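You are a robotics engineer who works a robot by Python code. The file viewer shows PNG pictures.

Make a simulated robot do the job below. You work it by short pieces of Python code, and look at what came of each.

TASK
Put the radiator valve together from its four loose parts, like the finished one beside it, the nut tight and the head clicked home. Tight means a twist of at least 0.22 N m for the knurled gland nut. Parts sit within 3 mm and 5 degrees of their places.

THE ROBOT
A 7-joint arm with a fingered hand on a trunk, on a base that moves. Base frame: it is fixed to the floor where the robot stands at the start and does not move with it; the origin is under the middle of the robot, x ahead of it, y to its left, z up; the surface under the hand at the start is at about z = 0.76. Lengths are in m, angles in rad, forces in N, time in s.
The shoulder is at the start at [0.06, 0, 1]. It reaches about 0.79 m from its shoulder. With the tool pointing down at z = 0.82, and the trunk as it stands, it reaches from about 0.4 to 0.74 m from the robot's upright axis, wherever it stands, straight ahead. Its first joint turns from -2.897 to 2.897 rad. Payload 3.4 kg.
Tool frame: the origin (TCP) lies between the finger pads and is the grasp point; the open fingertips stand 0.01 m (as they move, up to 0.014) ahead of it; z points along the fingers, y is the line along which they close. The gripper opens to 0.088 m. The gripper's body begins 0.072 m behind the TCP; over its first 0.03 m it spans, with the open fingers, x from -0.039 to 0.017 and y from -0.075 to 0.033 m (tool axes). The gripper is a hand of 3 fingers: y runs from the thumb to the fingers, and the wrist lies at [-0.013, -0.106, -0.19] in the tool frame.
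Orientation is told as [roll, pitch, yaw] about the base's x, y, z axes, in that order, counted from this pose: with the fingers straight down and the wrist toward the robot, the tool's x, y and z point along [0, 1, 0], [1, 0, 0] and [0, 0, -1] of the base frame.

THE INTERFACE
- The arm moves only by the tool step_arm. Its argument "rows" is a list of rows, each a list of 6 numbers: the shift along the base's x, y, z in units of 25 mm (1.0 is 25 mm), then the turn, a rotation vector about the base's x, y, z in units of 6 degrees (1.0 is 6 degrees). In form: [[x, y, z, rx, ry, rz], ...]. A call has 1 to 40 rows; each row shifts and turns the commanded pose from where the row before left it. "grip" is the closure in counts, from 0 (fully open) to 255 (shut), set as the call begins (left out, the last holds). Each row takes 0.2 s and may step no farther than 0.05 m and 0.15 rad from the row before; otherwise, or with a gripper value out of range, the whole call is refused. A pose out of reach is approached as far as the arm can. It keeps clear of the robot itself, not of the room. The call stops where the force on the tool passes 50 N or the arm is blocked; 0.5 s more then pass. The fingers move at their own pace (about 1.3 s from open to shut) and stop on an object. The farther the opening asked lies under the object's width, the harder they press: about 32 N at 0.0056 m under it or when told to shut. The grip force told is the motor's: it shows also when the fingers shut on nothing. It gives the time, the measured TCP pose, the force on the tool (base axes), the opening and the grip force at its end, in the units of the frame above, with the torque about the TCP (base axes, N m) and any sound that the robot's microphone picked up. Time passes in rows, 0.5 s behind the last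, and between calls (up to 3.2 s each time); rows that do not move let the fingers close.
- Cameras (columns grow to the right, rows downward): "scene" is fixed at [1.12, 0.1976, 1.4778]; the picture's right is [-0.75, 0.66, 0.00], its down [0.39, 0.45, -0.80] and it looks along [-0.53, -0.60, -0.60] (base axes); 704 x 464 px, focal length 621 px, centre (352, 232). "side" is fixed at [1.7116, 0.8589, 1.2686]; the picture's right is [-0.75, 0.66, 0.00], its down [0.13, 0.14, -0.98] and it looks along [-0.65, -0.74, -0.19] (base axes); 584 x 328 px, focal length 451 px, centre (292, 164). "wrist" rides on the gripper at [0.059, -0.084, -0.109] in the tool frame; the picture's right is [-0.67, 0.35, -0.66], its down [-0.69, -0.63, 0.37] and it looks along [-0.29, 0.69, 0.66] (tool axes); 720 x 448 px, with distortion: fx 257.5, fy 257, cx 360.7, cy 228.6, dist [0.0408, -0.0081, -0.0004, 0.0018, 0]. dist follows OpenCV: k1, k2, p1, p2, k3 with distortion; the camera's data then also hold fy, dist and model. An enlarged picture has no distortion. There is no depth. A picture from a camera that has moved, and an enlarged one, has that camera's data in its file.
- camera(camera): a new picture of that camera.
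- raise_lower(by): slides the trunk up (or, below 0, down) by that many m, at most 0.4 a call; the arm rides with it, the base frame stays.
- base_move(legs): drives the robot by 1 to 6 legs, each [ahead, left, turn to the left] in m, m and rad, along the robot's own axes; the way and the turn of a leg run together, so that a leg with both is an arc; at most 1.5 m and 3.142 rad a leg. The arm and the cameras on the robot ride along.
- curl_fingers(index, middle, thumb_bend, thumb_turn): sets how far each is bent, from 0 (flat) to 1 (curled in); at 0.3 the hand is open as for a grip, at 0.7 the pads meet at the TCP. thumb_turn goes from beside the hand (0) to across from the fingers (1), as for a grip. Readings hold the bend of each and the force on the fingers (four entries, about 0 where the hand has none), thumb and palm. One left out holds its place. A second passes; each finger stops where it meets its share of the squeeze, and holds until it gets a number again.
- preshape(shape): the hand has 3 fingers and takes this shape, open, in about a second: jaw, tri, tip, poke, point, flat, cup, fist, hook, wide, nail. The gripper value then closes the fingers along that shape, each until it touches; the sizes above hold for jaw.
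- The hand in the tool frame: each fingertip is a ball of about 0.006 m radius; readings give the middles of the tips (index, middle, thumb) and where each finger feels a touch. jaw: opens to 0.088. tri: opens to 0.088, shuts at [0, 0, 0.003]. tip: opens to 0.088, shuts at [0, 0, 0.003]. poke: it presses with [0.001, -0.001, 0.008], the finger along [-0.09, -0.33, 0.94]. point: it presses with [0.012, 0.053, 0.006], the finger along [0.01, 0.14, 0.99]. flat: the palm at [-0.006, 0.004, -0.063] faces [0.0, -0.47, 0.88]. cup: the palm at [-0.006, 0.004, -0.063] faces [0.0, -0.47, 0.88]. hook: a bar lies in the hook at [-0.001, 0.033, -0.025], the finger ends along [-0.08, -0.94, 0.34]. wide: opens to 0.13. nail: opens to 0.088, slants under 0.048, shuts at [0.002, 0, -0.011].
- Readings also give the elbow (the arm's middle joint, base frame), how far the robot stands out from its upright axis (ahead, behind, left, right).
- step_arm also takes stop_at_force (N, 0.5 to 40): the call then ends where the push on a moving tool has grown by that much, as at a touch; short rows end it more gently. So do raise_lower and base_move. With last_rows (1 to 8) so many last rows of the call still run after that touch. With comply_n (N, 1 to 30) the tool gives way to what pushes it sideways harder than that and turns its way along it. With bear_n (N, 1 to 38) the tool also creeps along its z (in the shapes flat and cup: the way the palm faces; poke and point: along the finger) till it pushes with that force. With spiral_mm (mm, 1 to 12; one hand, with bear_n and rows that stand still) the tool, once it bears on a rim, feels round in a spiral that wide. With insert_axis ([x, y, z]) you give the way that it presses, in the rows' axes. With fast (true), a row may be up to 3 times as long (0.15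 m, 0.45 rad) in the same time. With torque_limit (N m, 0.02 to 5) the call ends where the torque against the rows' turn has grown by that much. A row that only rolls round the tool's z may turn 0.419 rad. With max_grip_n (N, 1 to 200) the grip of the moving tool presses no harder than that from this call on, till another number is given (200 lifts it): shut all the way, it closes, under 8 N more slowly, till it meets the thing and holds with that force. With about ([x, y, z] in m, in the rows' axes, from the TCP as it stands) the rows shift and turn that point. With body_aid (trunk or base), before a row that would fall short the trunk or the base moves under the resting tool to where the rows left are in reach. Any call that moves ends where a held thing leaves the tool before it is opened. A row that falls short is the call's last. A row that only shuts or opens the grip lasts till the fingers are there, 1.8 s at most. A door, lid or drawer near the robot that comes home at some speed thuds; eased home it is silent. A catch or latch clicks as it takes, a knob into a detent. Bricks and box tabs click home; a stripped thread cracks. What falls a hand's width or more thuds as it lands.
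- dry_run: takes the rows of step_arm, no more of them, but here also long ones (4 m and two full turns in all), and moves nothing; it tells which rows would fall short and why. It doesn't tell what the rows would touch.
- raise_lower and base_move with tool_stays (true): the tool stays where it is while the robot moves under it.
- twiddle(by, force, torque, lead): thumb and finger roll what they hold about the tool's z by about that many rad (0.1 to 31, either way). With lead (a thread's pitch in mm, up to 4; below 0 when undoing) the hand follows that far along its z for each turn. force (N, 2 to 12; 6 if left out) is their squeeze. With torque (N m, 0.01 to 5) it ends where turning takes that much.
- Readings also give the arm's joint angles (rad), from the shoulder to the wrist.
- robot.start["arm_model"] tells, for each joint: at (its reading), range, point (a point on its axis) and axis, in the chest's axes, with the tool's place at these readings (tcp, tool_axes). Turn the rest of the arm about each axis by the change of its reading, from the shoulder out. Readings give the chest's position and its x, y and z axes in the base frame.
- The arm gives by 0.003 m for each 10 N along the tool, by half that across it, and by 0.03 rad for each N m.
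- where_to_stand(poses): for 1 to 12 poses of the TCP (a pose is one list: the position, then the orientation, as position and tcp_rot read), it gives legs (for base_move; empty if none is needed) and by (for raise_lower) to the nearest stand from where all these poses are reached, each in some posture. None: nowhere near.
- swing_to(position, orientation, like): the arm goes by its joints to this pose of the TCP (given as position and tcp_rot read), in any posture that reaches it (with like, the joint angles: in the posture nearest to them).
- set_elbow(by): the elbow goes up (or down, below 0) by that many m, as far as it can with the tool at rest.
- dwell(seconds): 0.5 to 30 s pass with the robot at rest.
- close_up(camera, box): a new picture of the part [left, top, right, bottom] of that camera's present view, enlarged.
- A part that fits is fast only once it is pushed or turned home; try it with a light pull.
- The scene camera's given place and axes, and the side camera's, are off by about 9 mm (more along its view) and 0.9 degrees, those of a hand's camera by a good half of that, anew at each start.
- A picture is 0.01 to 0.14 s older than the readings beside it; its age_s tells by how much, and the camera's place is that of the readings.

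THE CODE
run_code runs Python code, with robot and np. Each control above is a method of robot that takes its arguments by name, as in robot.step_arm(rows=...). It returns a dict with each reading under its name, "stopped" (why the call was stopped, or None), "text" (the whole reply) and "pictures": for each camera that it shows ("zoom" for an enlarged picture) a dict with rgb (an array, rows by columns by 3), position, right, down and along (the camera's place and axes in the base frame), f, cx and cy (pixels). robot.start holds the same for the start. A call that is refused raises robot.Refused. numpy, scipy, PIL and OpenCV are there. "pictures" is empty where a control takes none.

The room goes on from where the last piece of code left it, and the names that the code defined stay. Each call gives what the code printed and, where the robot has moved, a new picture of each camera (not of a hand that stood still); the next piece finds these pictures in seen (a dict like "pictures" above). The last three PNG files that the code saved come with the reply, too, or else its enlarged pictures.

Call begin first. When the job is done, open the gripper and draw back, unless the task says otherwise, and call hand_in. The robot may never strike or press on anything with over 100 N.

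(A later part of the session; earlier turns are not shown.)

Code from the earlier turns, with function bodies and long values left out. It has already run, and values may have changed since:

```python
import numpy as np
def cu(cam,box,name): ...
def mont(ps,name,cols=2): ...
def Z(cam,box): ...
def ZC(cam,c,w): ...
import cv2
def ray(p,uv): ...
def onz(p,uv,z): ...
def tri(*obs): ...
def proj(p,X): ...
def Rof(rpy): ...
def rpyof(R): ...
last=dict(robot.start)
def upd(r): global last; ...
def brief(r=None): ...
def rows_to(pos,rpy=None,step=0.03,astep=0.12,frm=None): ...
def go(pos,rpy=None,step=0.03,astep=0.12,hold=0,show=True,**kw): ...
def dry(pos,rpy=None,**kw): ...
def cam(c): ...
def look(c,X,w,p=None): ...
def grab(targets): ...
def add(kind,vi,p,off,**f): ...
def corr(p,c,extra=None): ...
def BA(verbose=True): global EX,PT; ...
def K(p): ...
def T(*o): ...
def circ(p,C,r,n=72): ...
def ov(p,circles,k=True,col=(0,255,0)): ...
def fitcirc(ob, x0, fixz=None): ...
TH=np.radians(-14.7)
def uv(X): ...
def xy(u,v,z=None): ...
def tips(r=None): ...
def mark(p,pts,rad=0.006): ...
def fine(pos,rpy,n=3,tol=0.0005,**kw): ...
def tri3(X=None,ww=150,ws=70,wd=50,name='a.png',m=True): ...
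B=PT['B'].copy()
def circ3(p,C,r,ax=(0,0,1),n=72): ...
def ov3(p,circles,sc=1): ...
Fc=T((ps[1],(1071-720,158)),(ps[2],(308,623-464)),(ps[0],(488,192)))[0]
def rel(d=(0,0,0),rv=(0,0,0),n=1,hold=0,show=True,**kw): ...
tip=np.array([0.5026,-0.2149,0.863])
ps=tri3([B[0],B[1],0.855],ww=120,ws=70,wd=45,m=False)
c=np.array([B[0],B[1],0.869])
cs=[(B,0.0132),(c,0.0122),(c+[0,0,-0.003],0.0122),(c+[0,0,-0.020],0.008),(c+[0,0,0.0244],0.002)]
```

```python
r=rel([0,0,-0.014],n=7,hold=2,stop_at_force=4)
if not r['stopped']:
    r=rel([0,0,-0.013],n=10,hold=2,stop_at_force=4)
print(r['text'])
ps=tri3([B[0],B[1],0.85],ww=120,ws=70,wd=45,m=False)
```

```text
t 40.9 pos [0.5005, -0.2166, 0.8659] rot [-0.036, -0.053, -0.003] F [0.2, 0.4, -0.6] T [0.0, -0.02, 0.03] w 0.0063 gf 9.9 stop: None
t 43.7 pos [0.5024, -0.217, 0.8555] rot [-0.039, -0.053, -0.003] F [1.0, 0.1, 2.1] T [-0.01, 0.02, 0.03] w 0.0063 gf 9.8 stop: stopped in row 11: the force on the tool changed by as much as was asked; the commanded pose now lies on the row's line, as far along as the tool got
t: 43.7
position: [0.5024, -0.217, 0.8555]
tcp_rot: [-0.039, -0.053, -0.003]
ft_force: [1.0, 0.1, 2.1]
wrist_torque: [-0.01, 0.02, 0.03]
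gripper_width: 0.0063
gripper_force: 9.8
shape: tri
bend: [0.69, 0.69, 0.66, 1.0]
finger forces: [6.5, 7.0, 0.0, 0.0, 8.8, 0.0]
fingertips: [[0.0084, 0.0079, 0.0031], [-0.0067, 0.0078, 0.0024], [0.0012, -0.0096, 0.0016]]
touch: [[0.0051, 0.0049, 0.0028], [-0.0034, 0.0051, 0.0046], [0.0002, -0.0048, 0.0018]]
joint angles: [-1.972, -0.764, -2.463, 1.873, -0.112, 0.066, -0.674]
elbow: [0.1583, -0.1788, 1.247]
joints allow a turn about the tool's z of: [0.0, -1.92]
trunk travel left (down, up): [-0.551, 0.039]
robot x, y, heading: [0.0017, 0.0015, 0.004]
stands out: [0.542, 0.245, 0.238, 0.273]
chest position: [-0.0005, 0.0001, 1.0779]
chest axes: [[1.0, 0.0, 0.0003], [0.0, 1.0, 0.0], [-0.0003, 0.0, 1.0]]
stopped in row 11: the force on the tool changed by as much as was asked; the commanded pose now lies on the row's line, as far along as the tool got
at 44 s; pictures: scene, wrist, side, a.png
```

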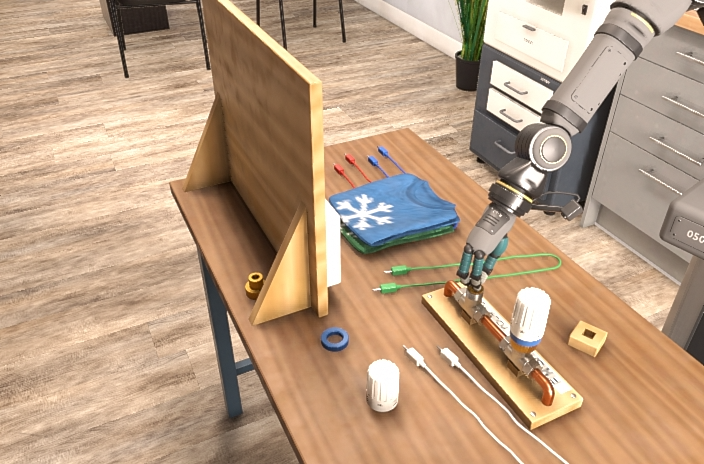

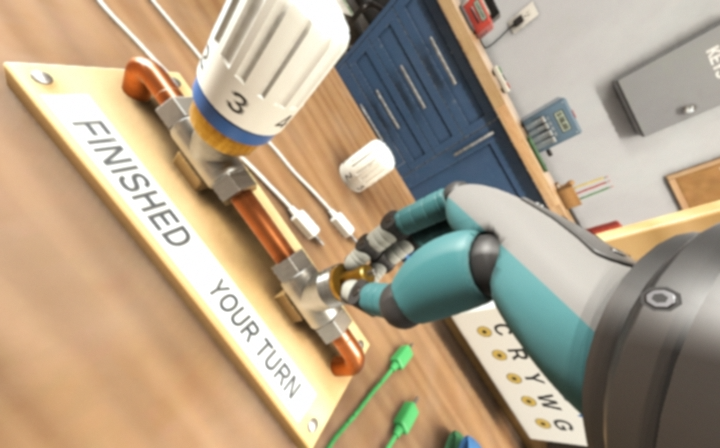

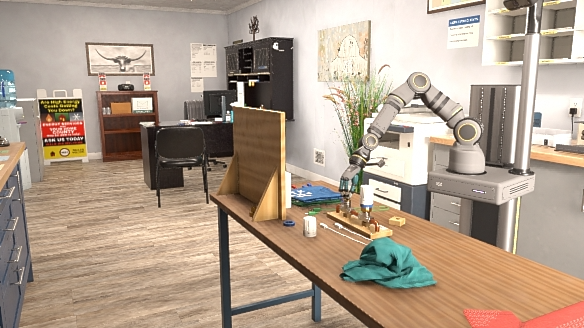

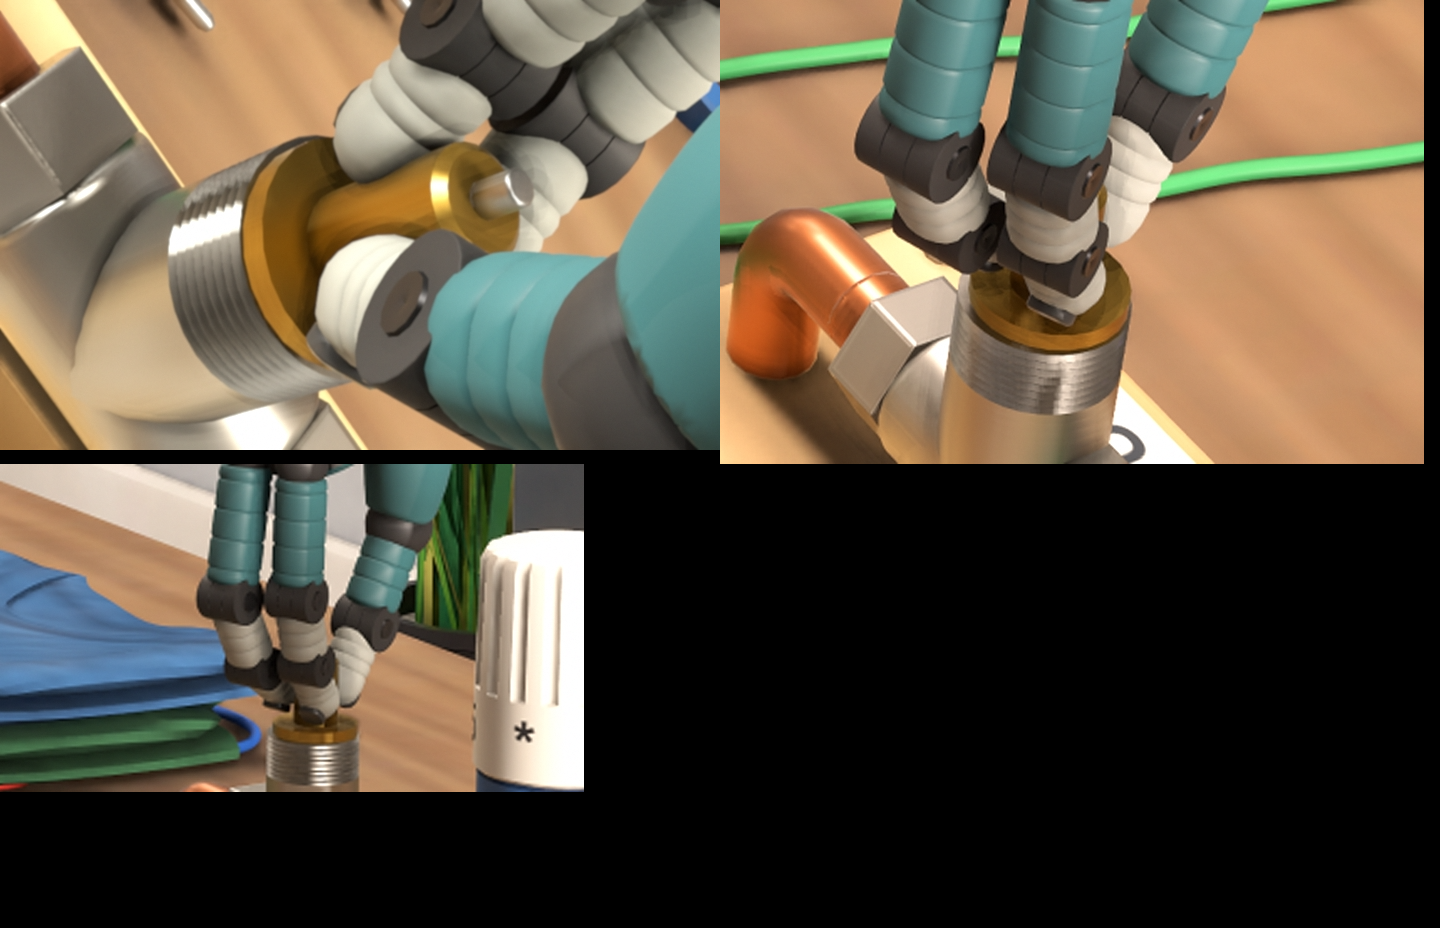

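```python
r=rel([0,0,-0.002],n=3,hold=2,stop_at_force=5)
r=rel(n=4,grip=150)
r=rel([0,0,0.05],n=5,hold=1)
r=go([B[0]-0.02,B[1]-0.01,0.915],[0,0,0],hold=1)
ps=tri3([B[0],B[1],0.85],ww=120,ws=70,wd=45,m=False)
c=np.array([B[0],B[1],0.843])
cs=[(B,0.0132),(c,0.0122),(c+[0,0,0.0185],0.0063),(c+[0,0,0.0244],0.002)]
mont([ov3(p,cs) for p in ps],'a.png')
```

```text
t 44.8 pos [0.5024, -0.217, 0.8552] rot [-0.039, -0.057, -0.003] F [0.6, -0.4, 5.8] T [0.0, -0.02, 0.04] w 0.0063 gf 9.7 stop: None
t 47.6 pos [0.5021, -0.217, 0.855] rot [-0.037, -0.054, -0.004] F [0.3, 0.3, 0.4] T [-0.01, -0.02, 0.02] w 0.0361 gf 0.1 stop: None
t 49.2 pos [0.5022, -0.2168, 0.9024] rot [-0.037, -0.056, -0.005] F [0.1, 0.0, 0.7] T [0.01, 0.02, 0.02] w 0.0361 gf 0.0 stop: None
t 50.1 pos [0.4828, -0.2259, 0.9144] rot [-0.003, -0.003, 0.002] F [0.6, 0.4, -0.5] T [0.01, 0.01, -0.02] w 0.0361 gf 0.1 stop: None
at 50 s; pictures: scene, wrist, side, a.png
```

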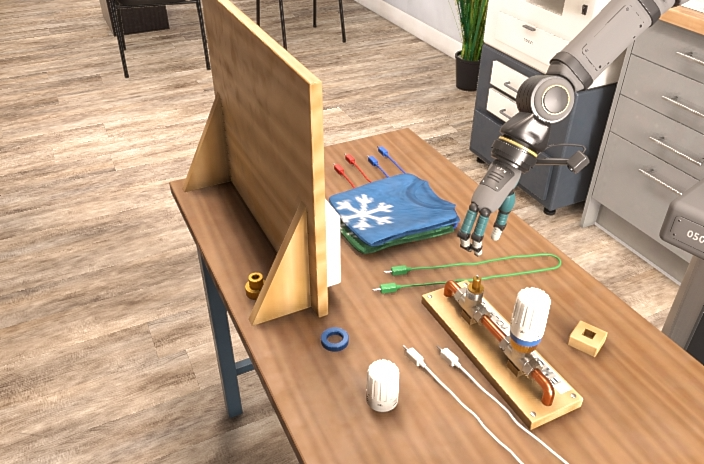

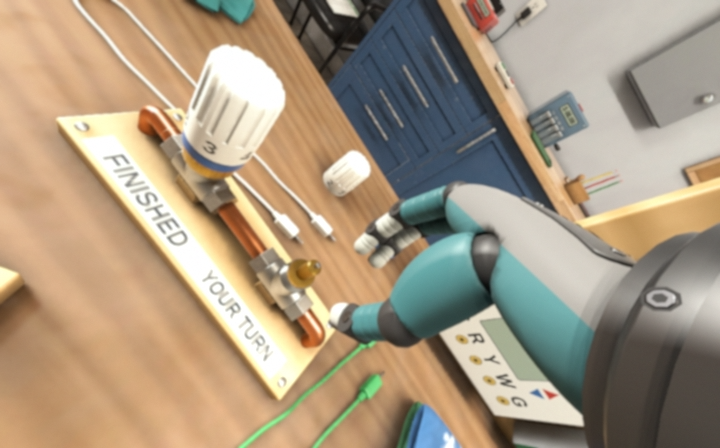

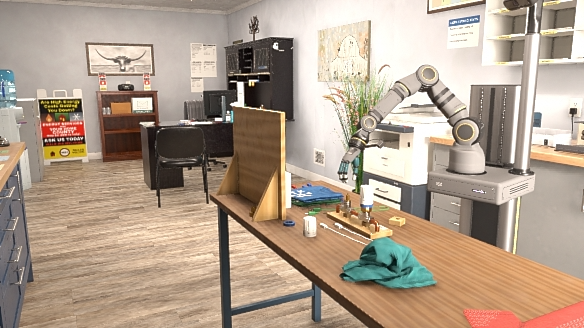

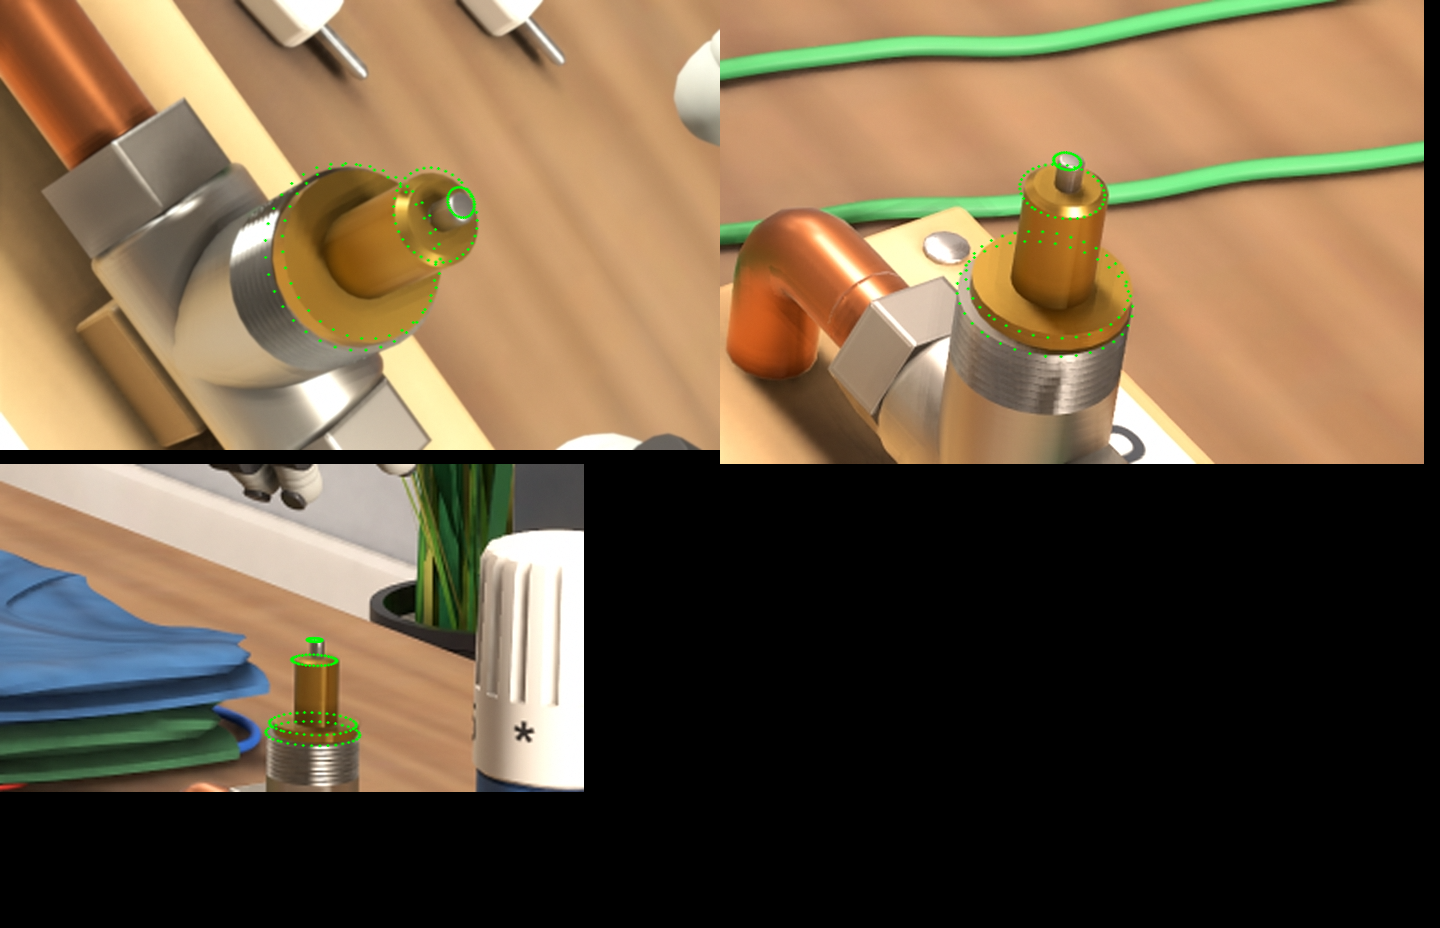

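```python
FB=np.array([0.5336,-0.1024])
fin_d=look('side',[FB[0],FB[1],0.87],75);fin_s=look('scene',[FB[0],FB[1],0.87],130)
cs=[([*FB,z],rr) for z,rr in [(0.831,0.018),(0.848,0.018),(0.848,0.02),(0.857,0.02),(0.9198,0.018)]]
mont([ov3(fin_d,cs,2),ov3(fin_s,cs,1.4)],'a.png',cols=1)
r=go([0.46,-0.2,1.0],[0,0,0])
dry([0.33,-0.08,1.12],[0,0,0])
r=go([0.33,-0.08,1.12],[0,0,0]);print(r['text'])
```

```text
t 51.4 pos [0.4595, -0.1981, 0.9998] rot [0.003, 0.005, 0.002] F [0.7, -0.4, -0.7] T [0.04, -0.02, -0.01] w 0.0361 gf 0.0 stop: None
every row is in reach
fingertips at the last pose, as now bent (base frame): [[0.355, -0.074, 1.118], [0.355, -0.088, 1.118], [0.307, -0.081, 1.119]]
t 54.4 pos [0.3319, -0.0787, 1.1213] rot [-0.003, 0.0, 0.0] F [0.2, 0.3, 0.3] T [-0.01, 0.0, -0.01] w 0.0361 gf 0.0 stop: None
t: 54.4
position: [0.3319, -0.0787, 1.1213]
tcp_rot: [-0.003, 0.0, 0.0]
ft_force: [0.2, 0.3, 0.3]
wrist_torque: [-0.01, 0.0, -0.01]
gripper_width: 0.0361
gripper_force: 0.0
shape: tri
bend: [0.54, 0.53, 0.53, 1.0]
finger forces: [0.0, 0.0, 0.0, 0.0, 0.0, 0.0]
fingertips: [[0.0072, 0.0233, 0.0034], [-0.007, 0.0243, 0.0032], [0.0003, -0.0234, 0.0019]]
joint angles: [-1.576, 0.866, -2.534, 2.295, 1.04, 1.339, -1.183]
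elbow: [0.0767, 0.1785, 1.2705]
joints allow a turn about the tool's z of: [2.793, -2.443]
trunk travel left (down, up): [-0.551, 0.039]
robot x, y, heading: [0.0017, 0.0015, 0.004]
stands out: [0.385, 0.245, 0.253, 0.237]
chest position: [-0.0003, 0.0006, 1.0773]
chest axes: [[1.0, 0.0, 0.0006], [0.0, 1.0, -0.0007], [-0.0006, 0.0007, 1.0]]
at 54 s; pictures: scene, wrist, side, a.png
```

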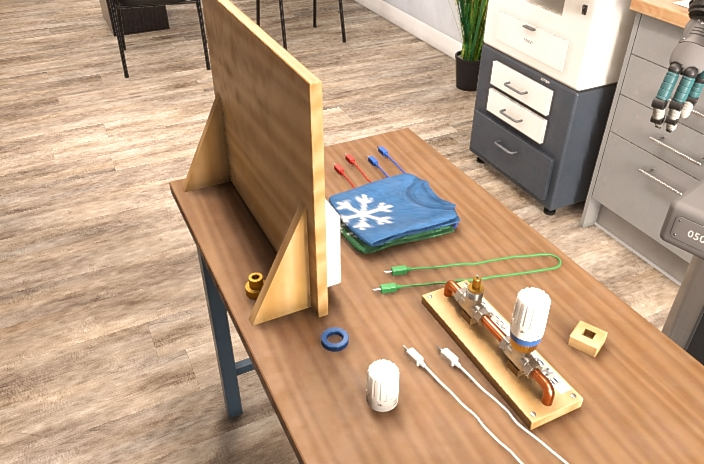

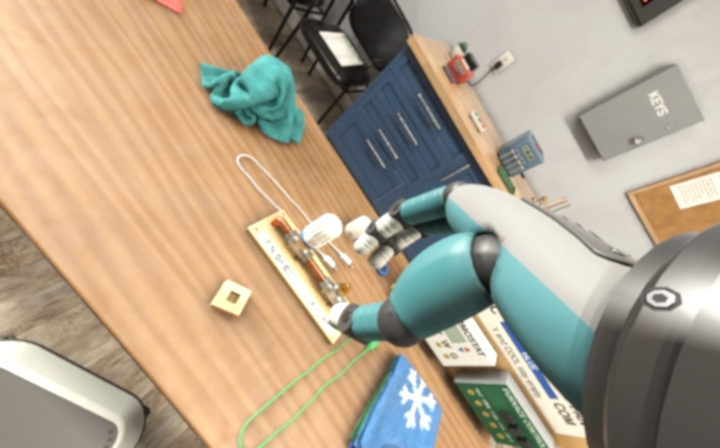

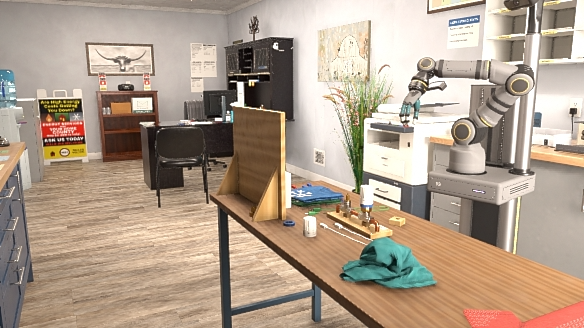

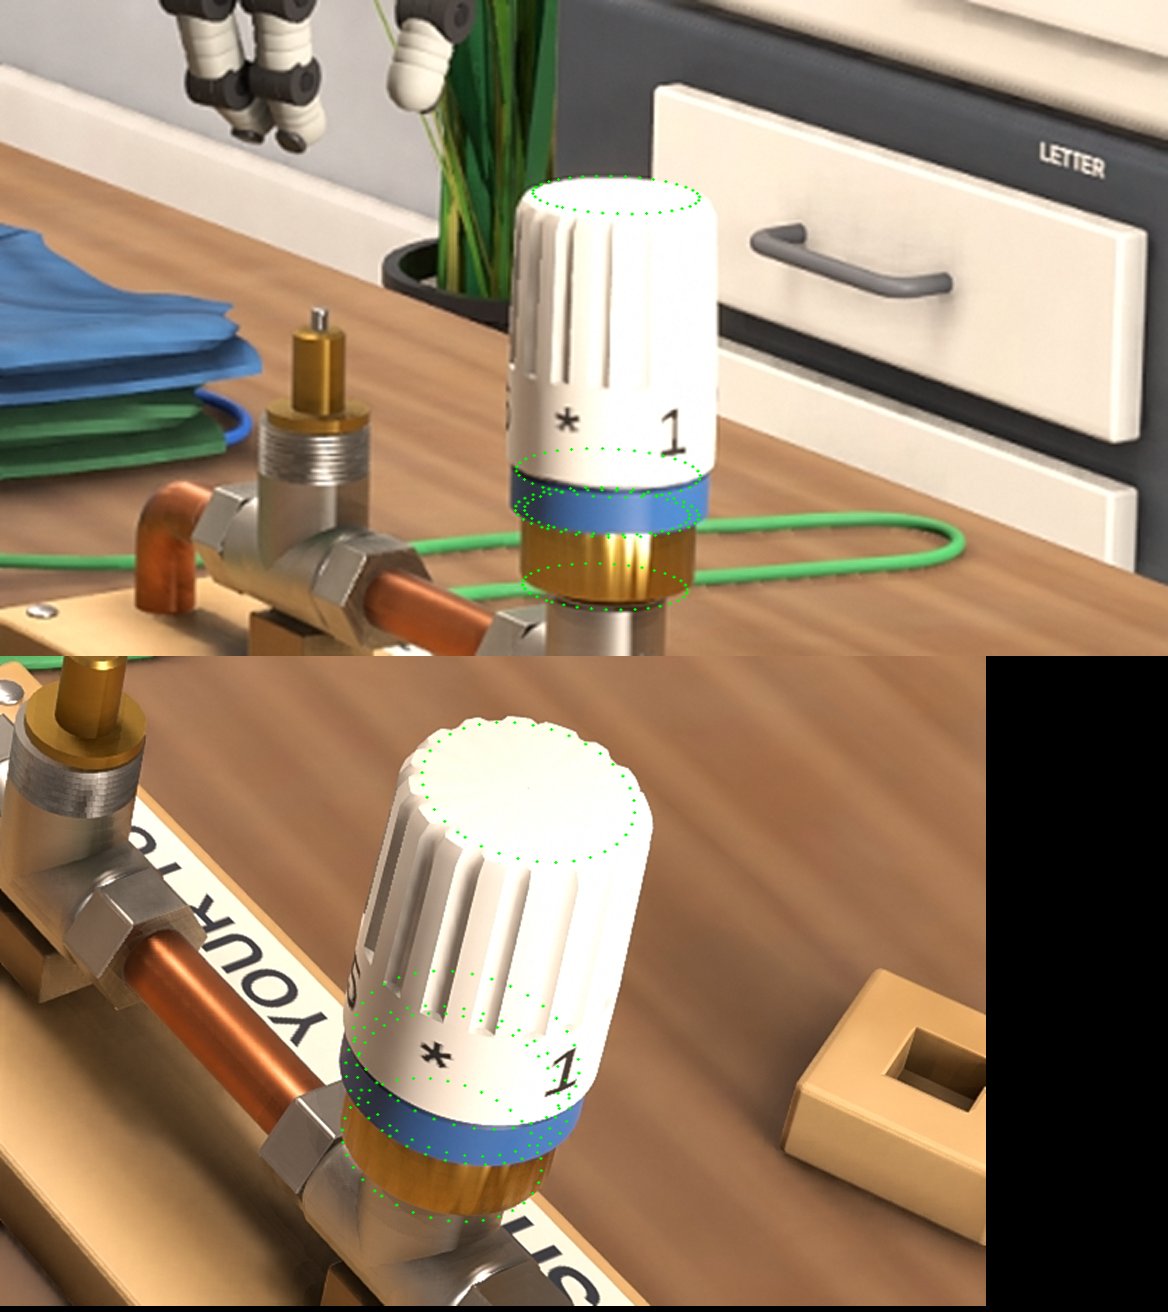

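```python
def base():
    x,y,h=last['robot x, y, heading']; return np.array([x,y]),h
def drive_to(u,v,**kw):
    p,h=base(); d=xy(u,v)-p
    a=d@[np.cos(h),np.sin(h)]; l=d@[-np.sin(h),np.cos(h)]
    r=upd(robot.base_move(legs=[[float(a),float(l),0.0]],**kw)); p,h=base()
    print('base uv',uv(p),'h-TH',h-TH,'stop',r['stopped'],'out',r['stands out']);return r
def turn_to(hh,**kw):
    p,h=base(); d=(hh-h+np.pi)%(2*np.pi)-np.pi
    r=upd(robot.base_move(legs=[[0,0,float(d)]],**kw)); p,h=base()
    print('base uv',uv(p),'h-TH',h-TH,'stop',r['stopped']);return r
drive_to(-0.13,-0.02)
turn_to(TH)
drive_to(-0.13,-0.8)
print(last['text'])
```

```text
base uv [-0.1294 -0.0249] h-TH 0.2615634000431664 stop None out [0.385, 0.268, 0.253, 0.25]
base uv [-0.1289 -0.0209] h-TH -0.009436599956833602 stop None
base uv [-0.1314 -0.8044] h-TH -0.0064365999568336 stop None out [0.385, 0.257, 0.275, 0.28]
t: 61.5
position: [-0.0331, -0.9112, 1.1216]
tcp_rot: [-0.002, 0.001, -0.265]
ft_force: [-0.5, 0.1, 0.1]
wrist_torque: [-0.01, 0.01, -0.02]
gripper_width: 0.0361
gripper_force: 0.0
shape: tri
bend: [0.54, 0.53, 0.53, 1.0]
finger forces: [0.0, 0.1, 0.0, 0.1, 0.0, 0.0]
fingertips: [[0.0072, 0.0233, 0.0034], [-0.007, 0.0243, 0.0032], [0.0003, -0.0234, 0.0019]]
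joint angles: [-1.574, 0.864, -2.532, 2.293, 1.04, 1.339, -1.183]
elbow: [-0.2069, -0.5958, 1.2707]
trunk travel left (down, up): [-0.551, 0.039]
robot x, y, heading: [-0.3312, -0.7447, -0.263]
stands out: [0.385, 0.257, 0.275, 0.28]
chest position: [-0.3322, -0.7461, 1.0782]
chest axes: [[0.9649, -0.2625, 0.0007], [0.2625, 0.9649, -0.0009], [-0.0004, 0.0011, 1.0]]
at 62 s; pictures: scene, wrist, side
```

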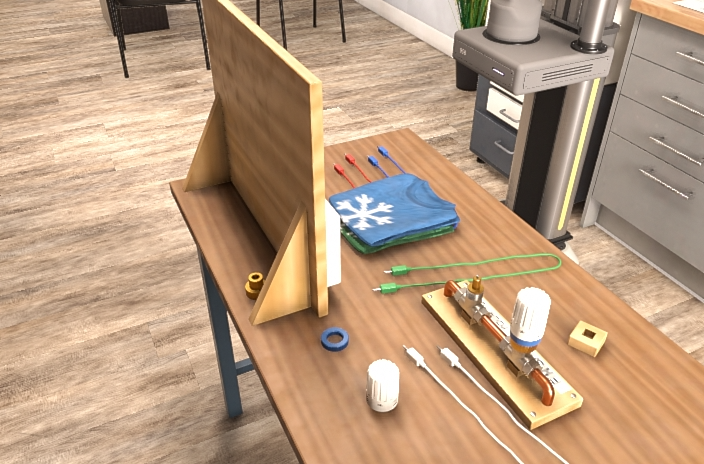

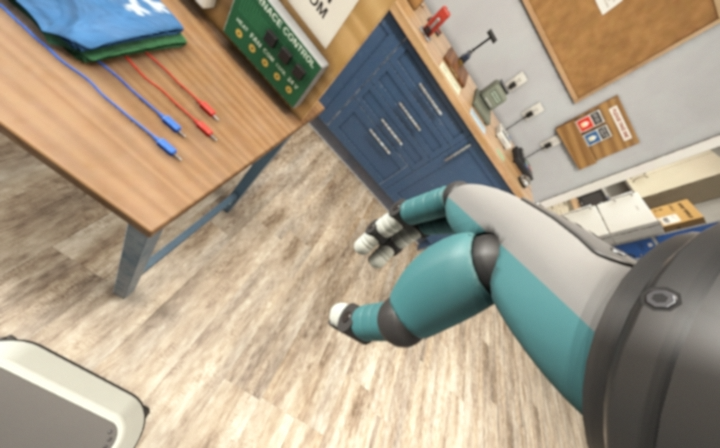

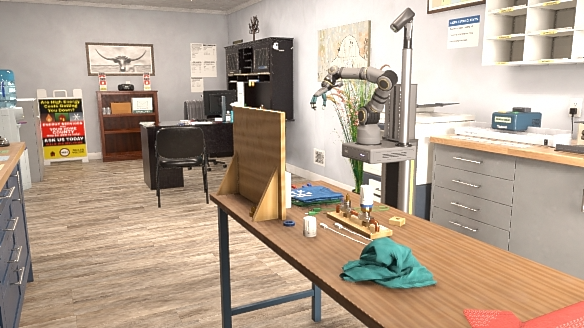

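```python
drive_to(-0.1,-1.3)
drive_to(0.9,-1.3)
turn_to(TH+np.pi/2)
print(last['text'])
```

```text
base uv [-0.103  -1.3051] h-TH -0.01843659995683361 stop None out [0.385, 0.263, 0.268, 0.264]
base uv [ 0.8858 -1.2989] h-TH -0.010436599956833603 stop None out [0.385, 0.276, 0.265, 0.262]
base uv [ 0.8856 -1.2947] h-TH 1.5845634000431665 stop None
t: 73.9
position: [0.6834, -1.1758, 1.1215]
tcp_rot: [-0.003, 0.002, 1.329]
ft_force: [0.4, -0.2, 0.1]
wrist_torque: [-0.01, 0.02, 0.0]
gripper_width: 0.0361
gripper_force: 0.0
shape: tri
bend: [0.54, 0.53, 0.53, 1.0]
finger forces: [0.0, 0.1, 0.0, 0.1, 0.1, 0.1]
fingertips: [[0.0072, 0.0233, 0.0034], [-0.007, 0.0243, 0.0032], [0.0003, -0.0234, 0.0019]]
joint angles: [-1.574, 0.864, -2.532, 2.293, 1.04, 1.339, -1.183]
elbow: [0.3726, -1.3588, 1.2694]
trunk travel left (down, up): [-0.551, 0.039]
robot x, y, heading: [0.5281, -1.4771, 1.328]
stands out: [0.385, 0.277, 0.267, 0.261]
chest position: [0.5275, -1.4783, 1.0788]
chest axes: [[0.2388, 0.9711, 0.0007], [-0.9711, 0.2388, -0.0007], [-0.0009, -0.0005, 1.0]]
at 74 s; pictures: scene, wrist, side
```

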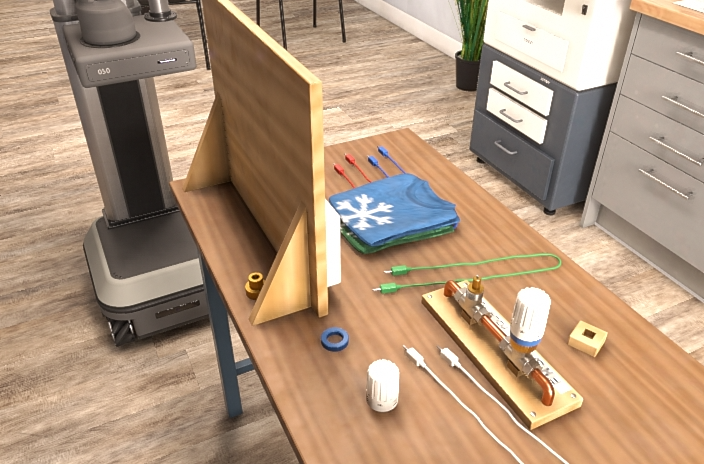

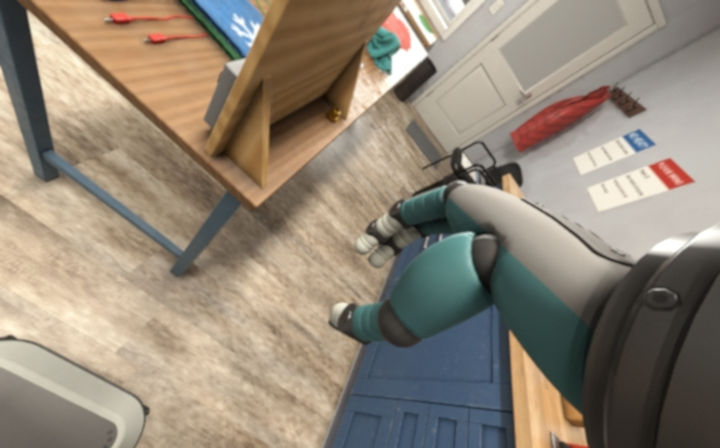

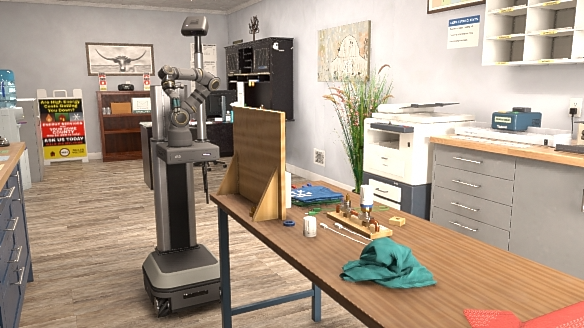

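```python
w=K(seen['wrist'])
print('table corner',uv(onz(w,(255,208),0.76)),'leg',uv(onz(w,(178,275),0)),'cab base',uv(onz(w,(328,446),0)),uv(onz(w,(392,266),0)),'counter',uv(onz(w,(511,400),0.9)),uv(onz(w,(502,178),0.9)))
turn_to(TH+np.pi)
drive_to(1.27,-1.25)
print(last['text'])
```

```text
table corner [ 0.8695 -0.7372  0.76  ] leg [ 0.831  -0.7066  0.    ] cab base [ 1.8076 -0.8911  0.    ] [1.7867 0.2077 0.    ] counter [ 1.6019 -0.734   0.9   ] [1.5968 0.3663 0.9   ]
base uv [ 0.8845 -1.2977] h-TH 3.1565634000431664 stop None
base uv [ 1.2746 -1.2452] h-TH 3.1575634000431663 stop None out [0.385, 0.279, 0.274, 0.267]
t: 80.8
position: [0.6176, -1.3751, 1.1219]
tcp_rot: [-0.002, 0.0, 2.903]
ft_force: [0.4, 0.0, -0.2]
wrist_torque: [-0.01, -0.01, -0.02]
gripper_width: 0.0361
gripper_force: 0.1
shape: tri
bend: [0.54, 0.53, 0.53, 1.0]
finger forces: [0.1, 0.0, 0.0, 0.1, 0.1, 0.1]
fingertips: [[0.0072, 0.0233, 0.0034], [-0.007, 0.0243, 0.0032], [0.0003, -0.0234, 0.0019]]
joint angles: [-1.574, 0.864, -2.532, 2.293, 1.04, 1.339, -1.183]
elbow: [0.8026, -1.6869, 1.2711]
trunk travel left (down, up): [-0.551, 0.039]
robot x, y, heading: [0.9169, -1.5279, 2.901]
stands out: [0.385, 0.279, 0.274, 0.267]
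chest position: [0.9203, -1.5308, 1.0787]
chest axes: [[-0.9714, 0.2373, 0.0008], [-0.2373, -0.9714, -0.0007], [0.0006, -0.0009, 1.0]]
at 81 s; pictures: scene, wrist, side
```

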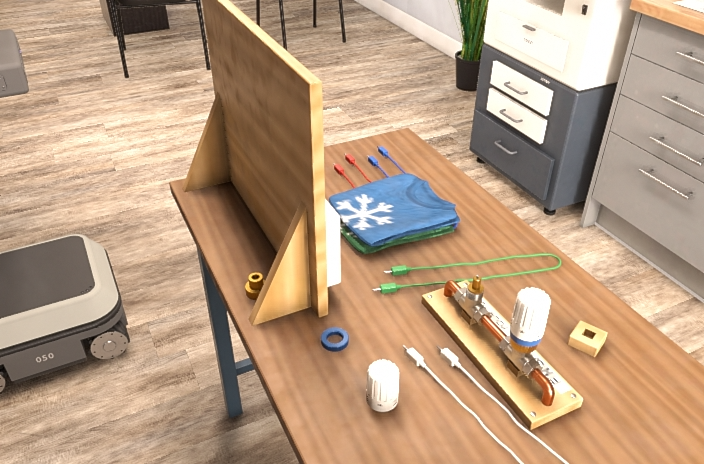

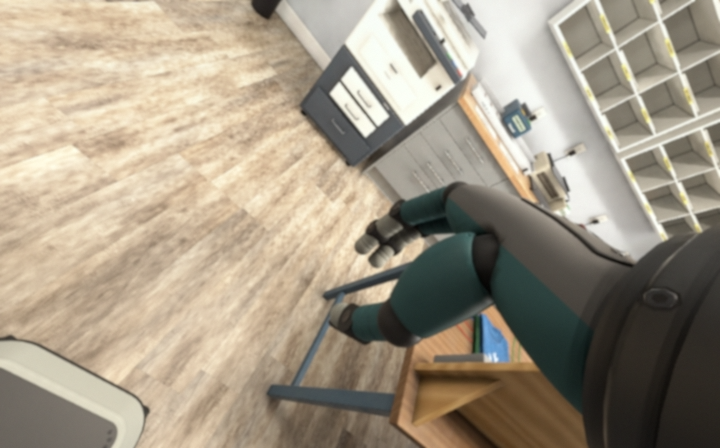

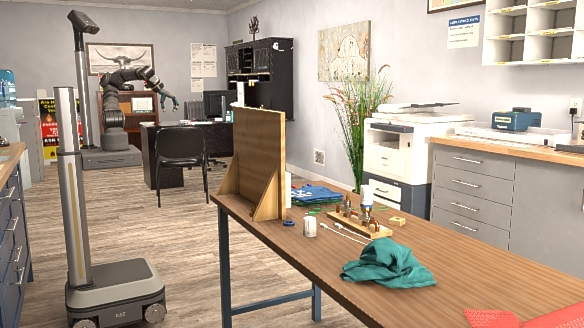

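```python
turn_to(TH+np.pi) if abs(base()[1]-TH-np.pi)>0.03 else None
drive_to(1.27,-0.7)
drive_to(1.27,-0.27)
print(last['text'])
```

```text
base uv [ 1.27   -0.7022] h-TH 3.1755634000431665 stop None out [0.385, 0.279, 0.265, 0.269]
base uv [ 1.2682 -0.271 ] h-TH 3.1785634000431666 stop None out [0.385, 0.279, 0.276, 0.277]
t: 86.9
position: [0.853, -0.4335, 1.1217]
tcp_rot: [-0.004, 0.001, 2.923]
ft_force: [-0.4, 0.3, -0.4]
wrist_torque: [0.01, 0.0, 0.01]
gripper_width: 0.0361
gripper_force: 0.1
shape: tri
bend: [0.54, 0.53, 0.53, 1.0]
finger forces: [0.1, 0.0, 0.0, 0.0, 0.0, 0.1]
fingertips: [[0.0072, 0.0233, 0.0034], [-0.007, 0.0243, 0.0032], [0.0003, -0.0234, 0.0019]]
joint angles: [-1.574, 0.864, -2.532, 2.293, 1.04, 1.339, -1.183]
elbow: [1.0385, -0.7407, 1.268]
trunk travel left (down, up): [-0.551, 0.039]
robot x, y, heading: [1.1579, -0.5839, 2.922]
stands out: [0.385, 0.279, 0.276, 0.277]
chest position: [1.1593, -0.5843, 1.0792]
chest axes: [[-0.976, 0.2179, 0.0006], [-0.2179, -0.976, -0.0012], [0.0003, -0.0013, 1.0]]
at 87 s; pictures: scene, wrist, side
```

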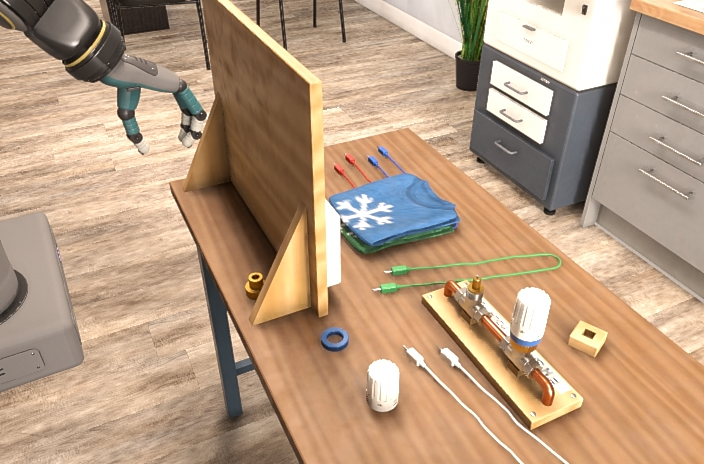

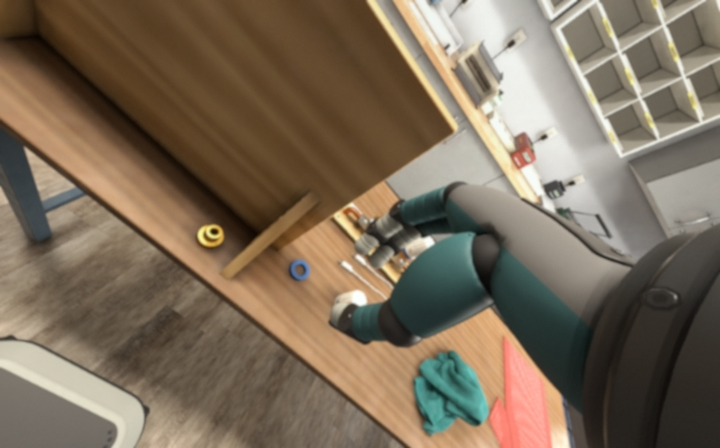

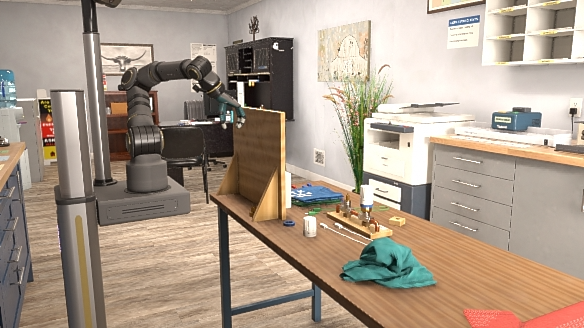

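```python
w=K(seen['wrist'])
print('nut',onz(w,(214,232),0.7937),'ring',onz(w,(299,269),0.769),'gusset tip',onz(w,(226,279),0.76))
YW=TH+np.pi
dry(xy(0.90,-0.33,0.90),[0,0,YW])
r=go(xy(0.91,-0.30,1.0),[0,0,YW])
r=go(xy(0.88,-0.32,0.89),[0,0,YW],step=0.02,hold=1);print(r['text'])
NUT=np.array([0.7145,-0.506,0.7937])
ps=tri3(NUT-[0,0,0.015],ww=150,ws=70,wd=50,m=False)
mont([ov3(p,[(NUT,0.0116),(NUT-[0,0,0.018],0.019)]) for p in ps],'a.png')
```

```text
nut [ 0.7162 -0.5047  0.7937] ring [ 0.6885 -0.3348  0.769 ] gusset tip [ 0.7652 -0.4467  0.76  ]
would fall short: row 3, 4, 5, 6 (row 3: joint 4 at its end (1 is at the shoulder); short by 0.019 m and 0.0 rad; the last pose is in reach with the trunk moved by -0.1 m; with body_aid the robot looks for a place from which the rows are in reach)
fingertips at the last pose, as now bent (base frame): [[0.762, -0.548, 0.897], [0.765, -0.535, 0.897], [0.81, -0.554, 0.898]]
t 88.4 pos [0.8107, -0.5048, 1.0222] rot [-0.003, 0.009, 2.888] F [-0.7, -0.7, -1.1] T [0.03, -0.02, 0.01] w 0.0361 gf 0.0 stop: None
t 88.9 pos [0.8074, -0.5072, 1.0145] rot [-0.001, 0.009, 2.888] F [-0.1, 0.8, -0.8] T [-0.04, 0.05, 0.01] w 0.0361 gf 0.0 stop: None
t: 88.9
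position: [0.8074, -0.5072, 1.0145]
tcp_rot: [-0.001, 0.009, 2.888]
ft_force: [-0.1, 0.8, -0.8]
wrist_torque: [-0.04, 0.05, 0.01]
gripper_width: 0.0361
gripper_force: 0.0
shape: tri
bend: [0.54, 0.53, 0.53, 1.0]
finger forces: [0.1, 0.0, 0.1, 0.0, 0.1, 0.0]
fingertips: [[0.0072, 0.0233, 0.0034], [-0.007, 0.0243, 0.0032], [0.0003, -0.0234, 0.0019]]
joint angles: [-1.768, 1.079, -2.187, 2.564, 1.358, 1.079, -1.045]
elbow: [1.0683, -0.7894, 1.2197]
out of reach, approached as far as the arm can: row 1 (row 1: joint 4 at its end (1 is at the shoulder); short by 0.01 m and 0.0 rad)
joints allow a turn about the tool's z of: [3.665, -3.84]
trunk travel left (down, up): [-0.551, 0.039]
robot x, y, heading: [1.1578, -0.5841, 2.922]
stands out: [0.413, 0.279, 0.297, 0.277]
chest position: [1.1593, -0.5842, 1.0792]
chest axes: [[-0.976, 0.218, 0.0007], [-0.218, -0.976, -0.0009], [0.0005, -0.001, 1.0]]
at 89 s; pictures: scene, wrist, side, a.png
```

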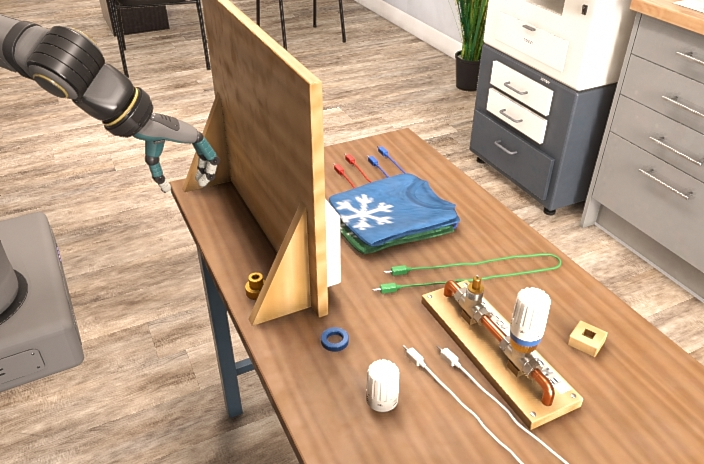

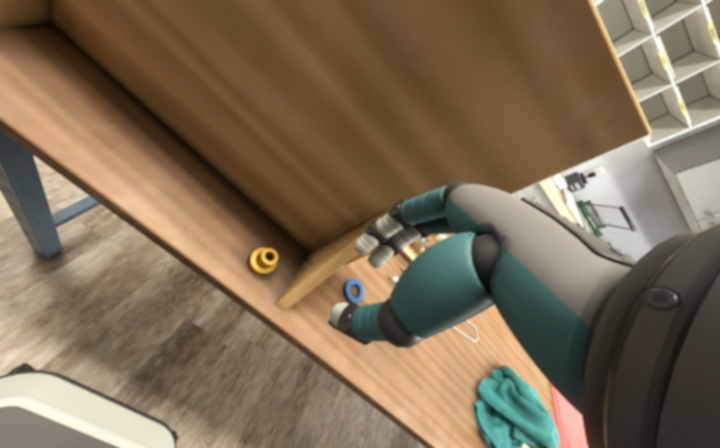

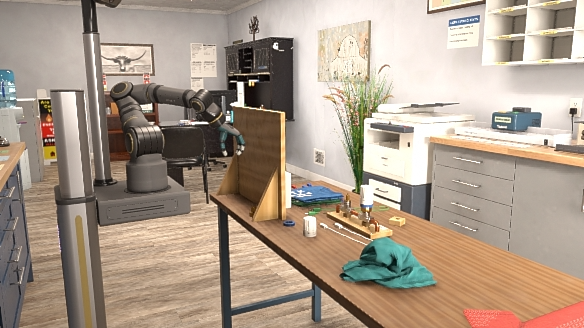

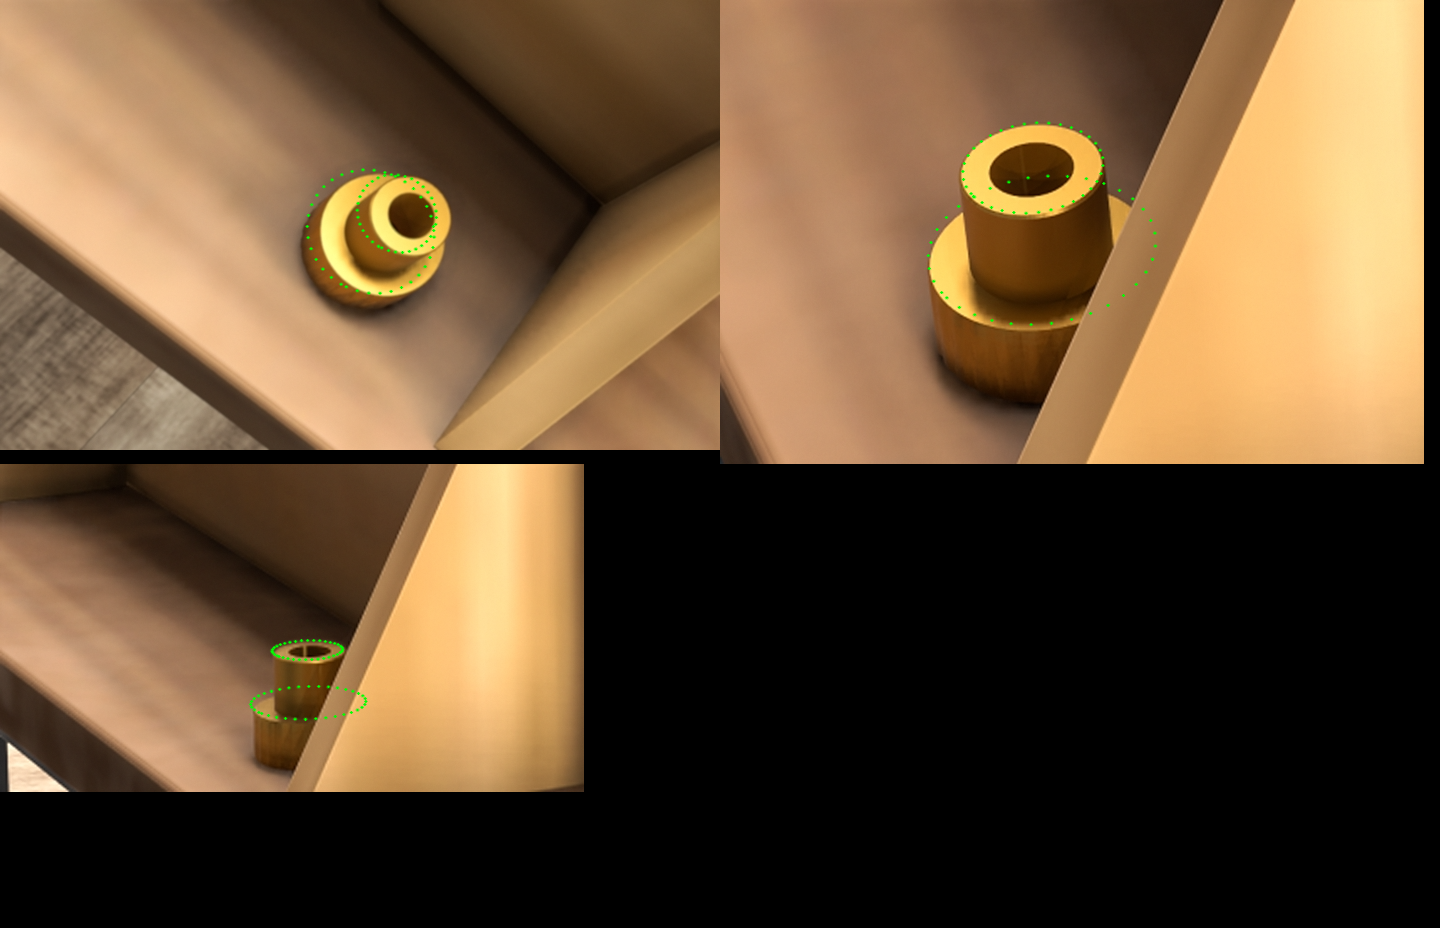

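```python
drive_to(1.32,-0.15,tool_stays=True)
r=upd(robot.raise_lower(by=-0.08,tool_stays=True));print(r['text'])
dry(xy(0.86,-0.32,0.88),[0,0,YW])
dry([NUT[0],NUT[1],0.785],[0,0,YW],frm=(xy(0.86,-0.32,0.88),[0,0,YW])) if False else None
rows=rows_to(xy(0.86,-0.32,0.88),[0,0,YW])+rows_to([NUT[0],NUT[1],0.785],[0,0,YW],frm=(xy(0.86,-0.32,0.88),[0,0,YW]))
print(robot.dry_run(rows=rows)['text'])
```

```text
base uv [ 1.3246 -0.1498] h-TH 3.1785634000431666 stop None out [0.47, 0.28, 0.314, 0.275]
t: 93.8
position: [0.8065, -0.5074, 1.0166]
tcp_rot: [0.002, 0.005, 2.886]
ft_force: [-0.4, 0.6, 0.2]
wrist_torque: [-0.05, -0.04, 0.0]
gripper_width: 0.0361
gripper_force: 0.0
shape: tri
bend: [0.54, 0.53, 0.53, 1.0]
finger forces: [0.1, 0.0, 0.1, 0.1, 0.0, 0.1]
fingertips: [[0.0072, 0.0233, 0.0034], [-0.007, 0.0243, 0.0032], [0.0003, -0.0234, 0.0019]]
joint angles: [-1.801, 1.148, -2.128, 2.112, 1.208, 1.206, -0.494]
elbow: [1.1535, -0.7004, 1.1231]
trunk travel left (down, up): [-0.471, 0.119]
robot x, y, heading: [1.2431, -0.4812, 2.922]
stands out: [0.47, 0.28, 0.307, 0.275]
chest position: [1.2395, -0.4818, 0.9985]
chest axes: [[-0.9756, 0.2194, 0.0006], [-0.2194, -0.9756, -0.001], [0.0004, -0.0012, 1.0]]
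every row is in reach
fingertips at the last pose, as now bent (base frame): [[0.726, -0.528, 0.876], [0.729, -0.515, 0.876], [0.774, -0.534, 0.877]]
every row is in reach
fingertips at the last pose, as now bent (base frame): [[0.69, -0.507, 0.781], [0.693, -0.493, 0.781], [0.738, -0.512, 0.782]]
at 94 s; pictures: scene, wrist, side
```

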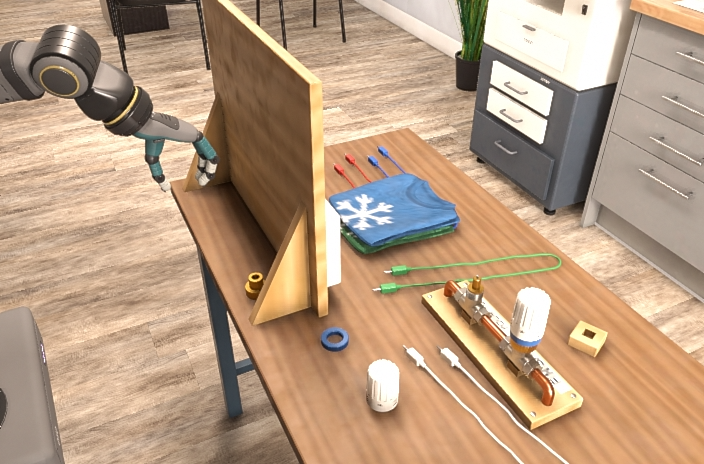

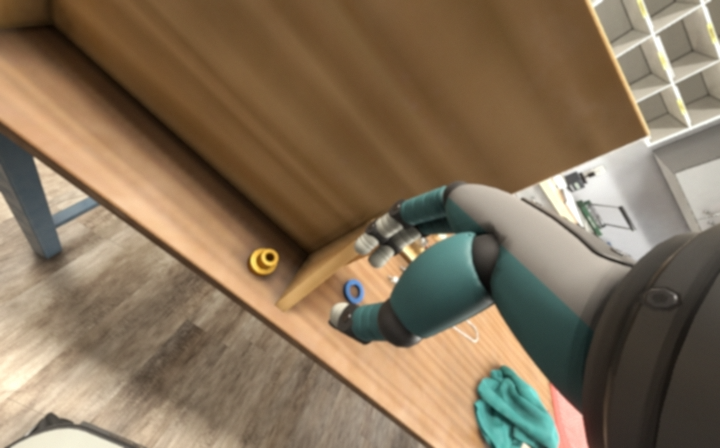

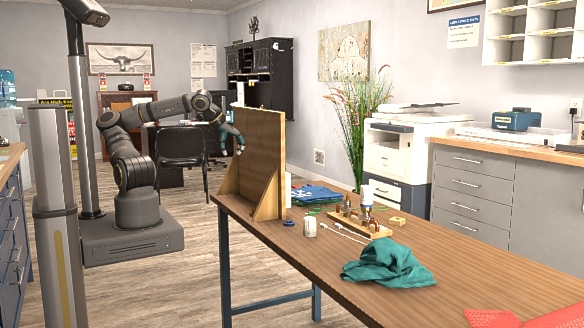

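```python
r=go(xy(0.86,-0.32,0.89),[0,0,YW],step=0.025,grip=130)
r=go(xy(0.825,-0.312,0.845),[0,0,YW],step=0.012,hold=2,stop_at_force=5);print(r['text'])
ps=tri3(NUT+[0,0,0.01],ww=180,ws=110,wd=70,m=False)
mont([mark(dict(p,rgb=ov3(p,[(NUT,0.0116),(NUT-[0,0,0.019],0.0188)])),tips()) for p in ps],'a.png')
```

```text
t 96.1 pos [0.7496, -0.5256, 0.8894] rot [0.002, 0.005, 2.886] F [-0.4, -0.5, 0.0] T [0.0, -0.03, 0.0] w 0.0423 gf 0.0 stop: None
t 99.0 pos [0.7203, -0.5138, 0.8462] rot [-0.004, -0.002, 2.889] F [-0.4, 0.6, -0.8] T [-0.02, 0.0, 0.01] w 0.0423 gf 0.0 stop: None
t: 99.0
position: [0.7203, -0.5138, 0.8462]
tcp_rot: [-0.004, -0.002, 2.889]
ft_force: [-0.4, 0.6, -0.8]
mean force: [-0.04, -0.02, 0.34]
wrist_torque: [-0.02, 0.0, 0.01]
gripper_width: 0.0423
gripper_force: 0.0
shape: tri
bend: [0.5, 0.51, 0.52, 1.0]
finger forces: [0.0, 0.0, 0.1, 0.0, 0.0, 0.0]
fingertips: [[0.0069, 0.0267, 0.0026], [-0.0069, 0.0268, 0.0027], [-0.0003, -0.0282, 0.0022]]
joint angles: [-1.529, 1.251, -1.534, 2.03, 1.649, 0.831, -0.6]
elbow: [1.0829, -0.6956, 1.0789]
joints allow a turn about the tool's z of: [2.269, -2.967]
trunk travel left (down, up): [-0.471, 0.119]
robot x, y, heading: [1.2431, -0.4812, 2.922]
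stands out: [0.555, 0.28, 0.319, 0.275]
chest position: [1.2394, -0.4819, 0.9977]
chest axes: [[-0.9756, 0.2194, 0.0004], [-0.2194, -0.9756, -0.0011], [0.0001, -0.0012, 1.0]]
at 99 s; pictures: scene, wrist, side, a.png
```

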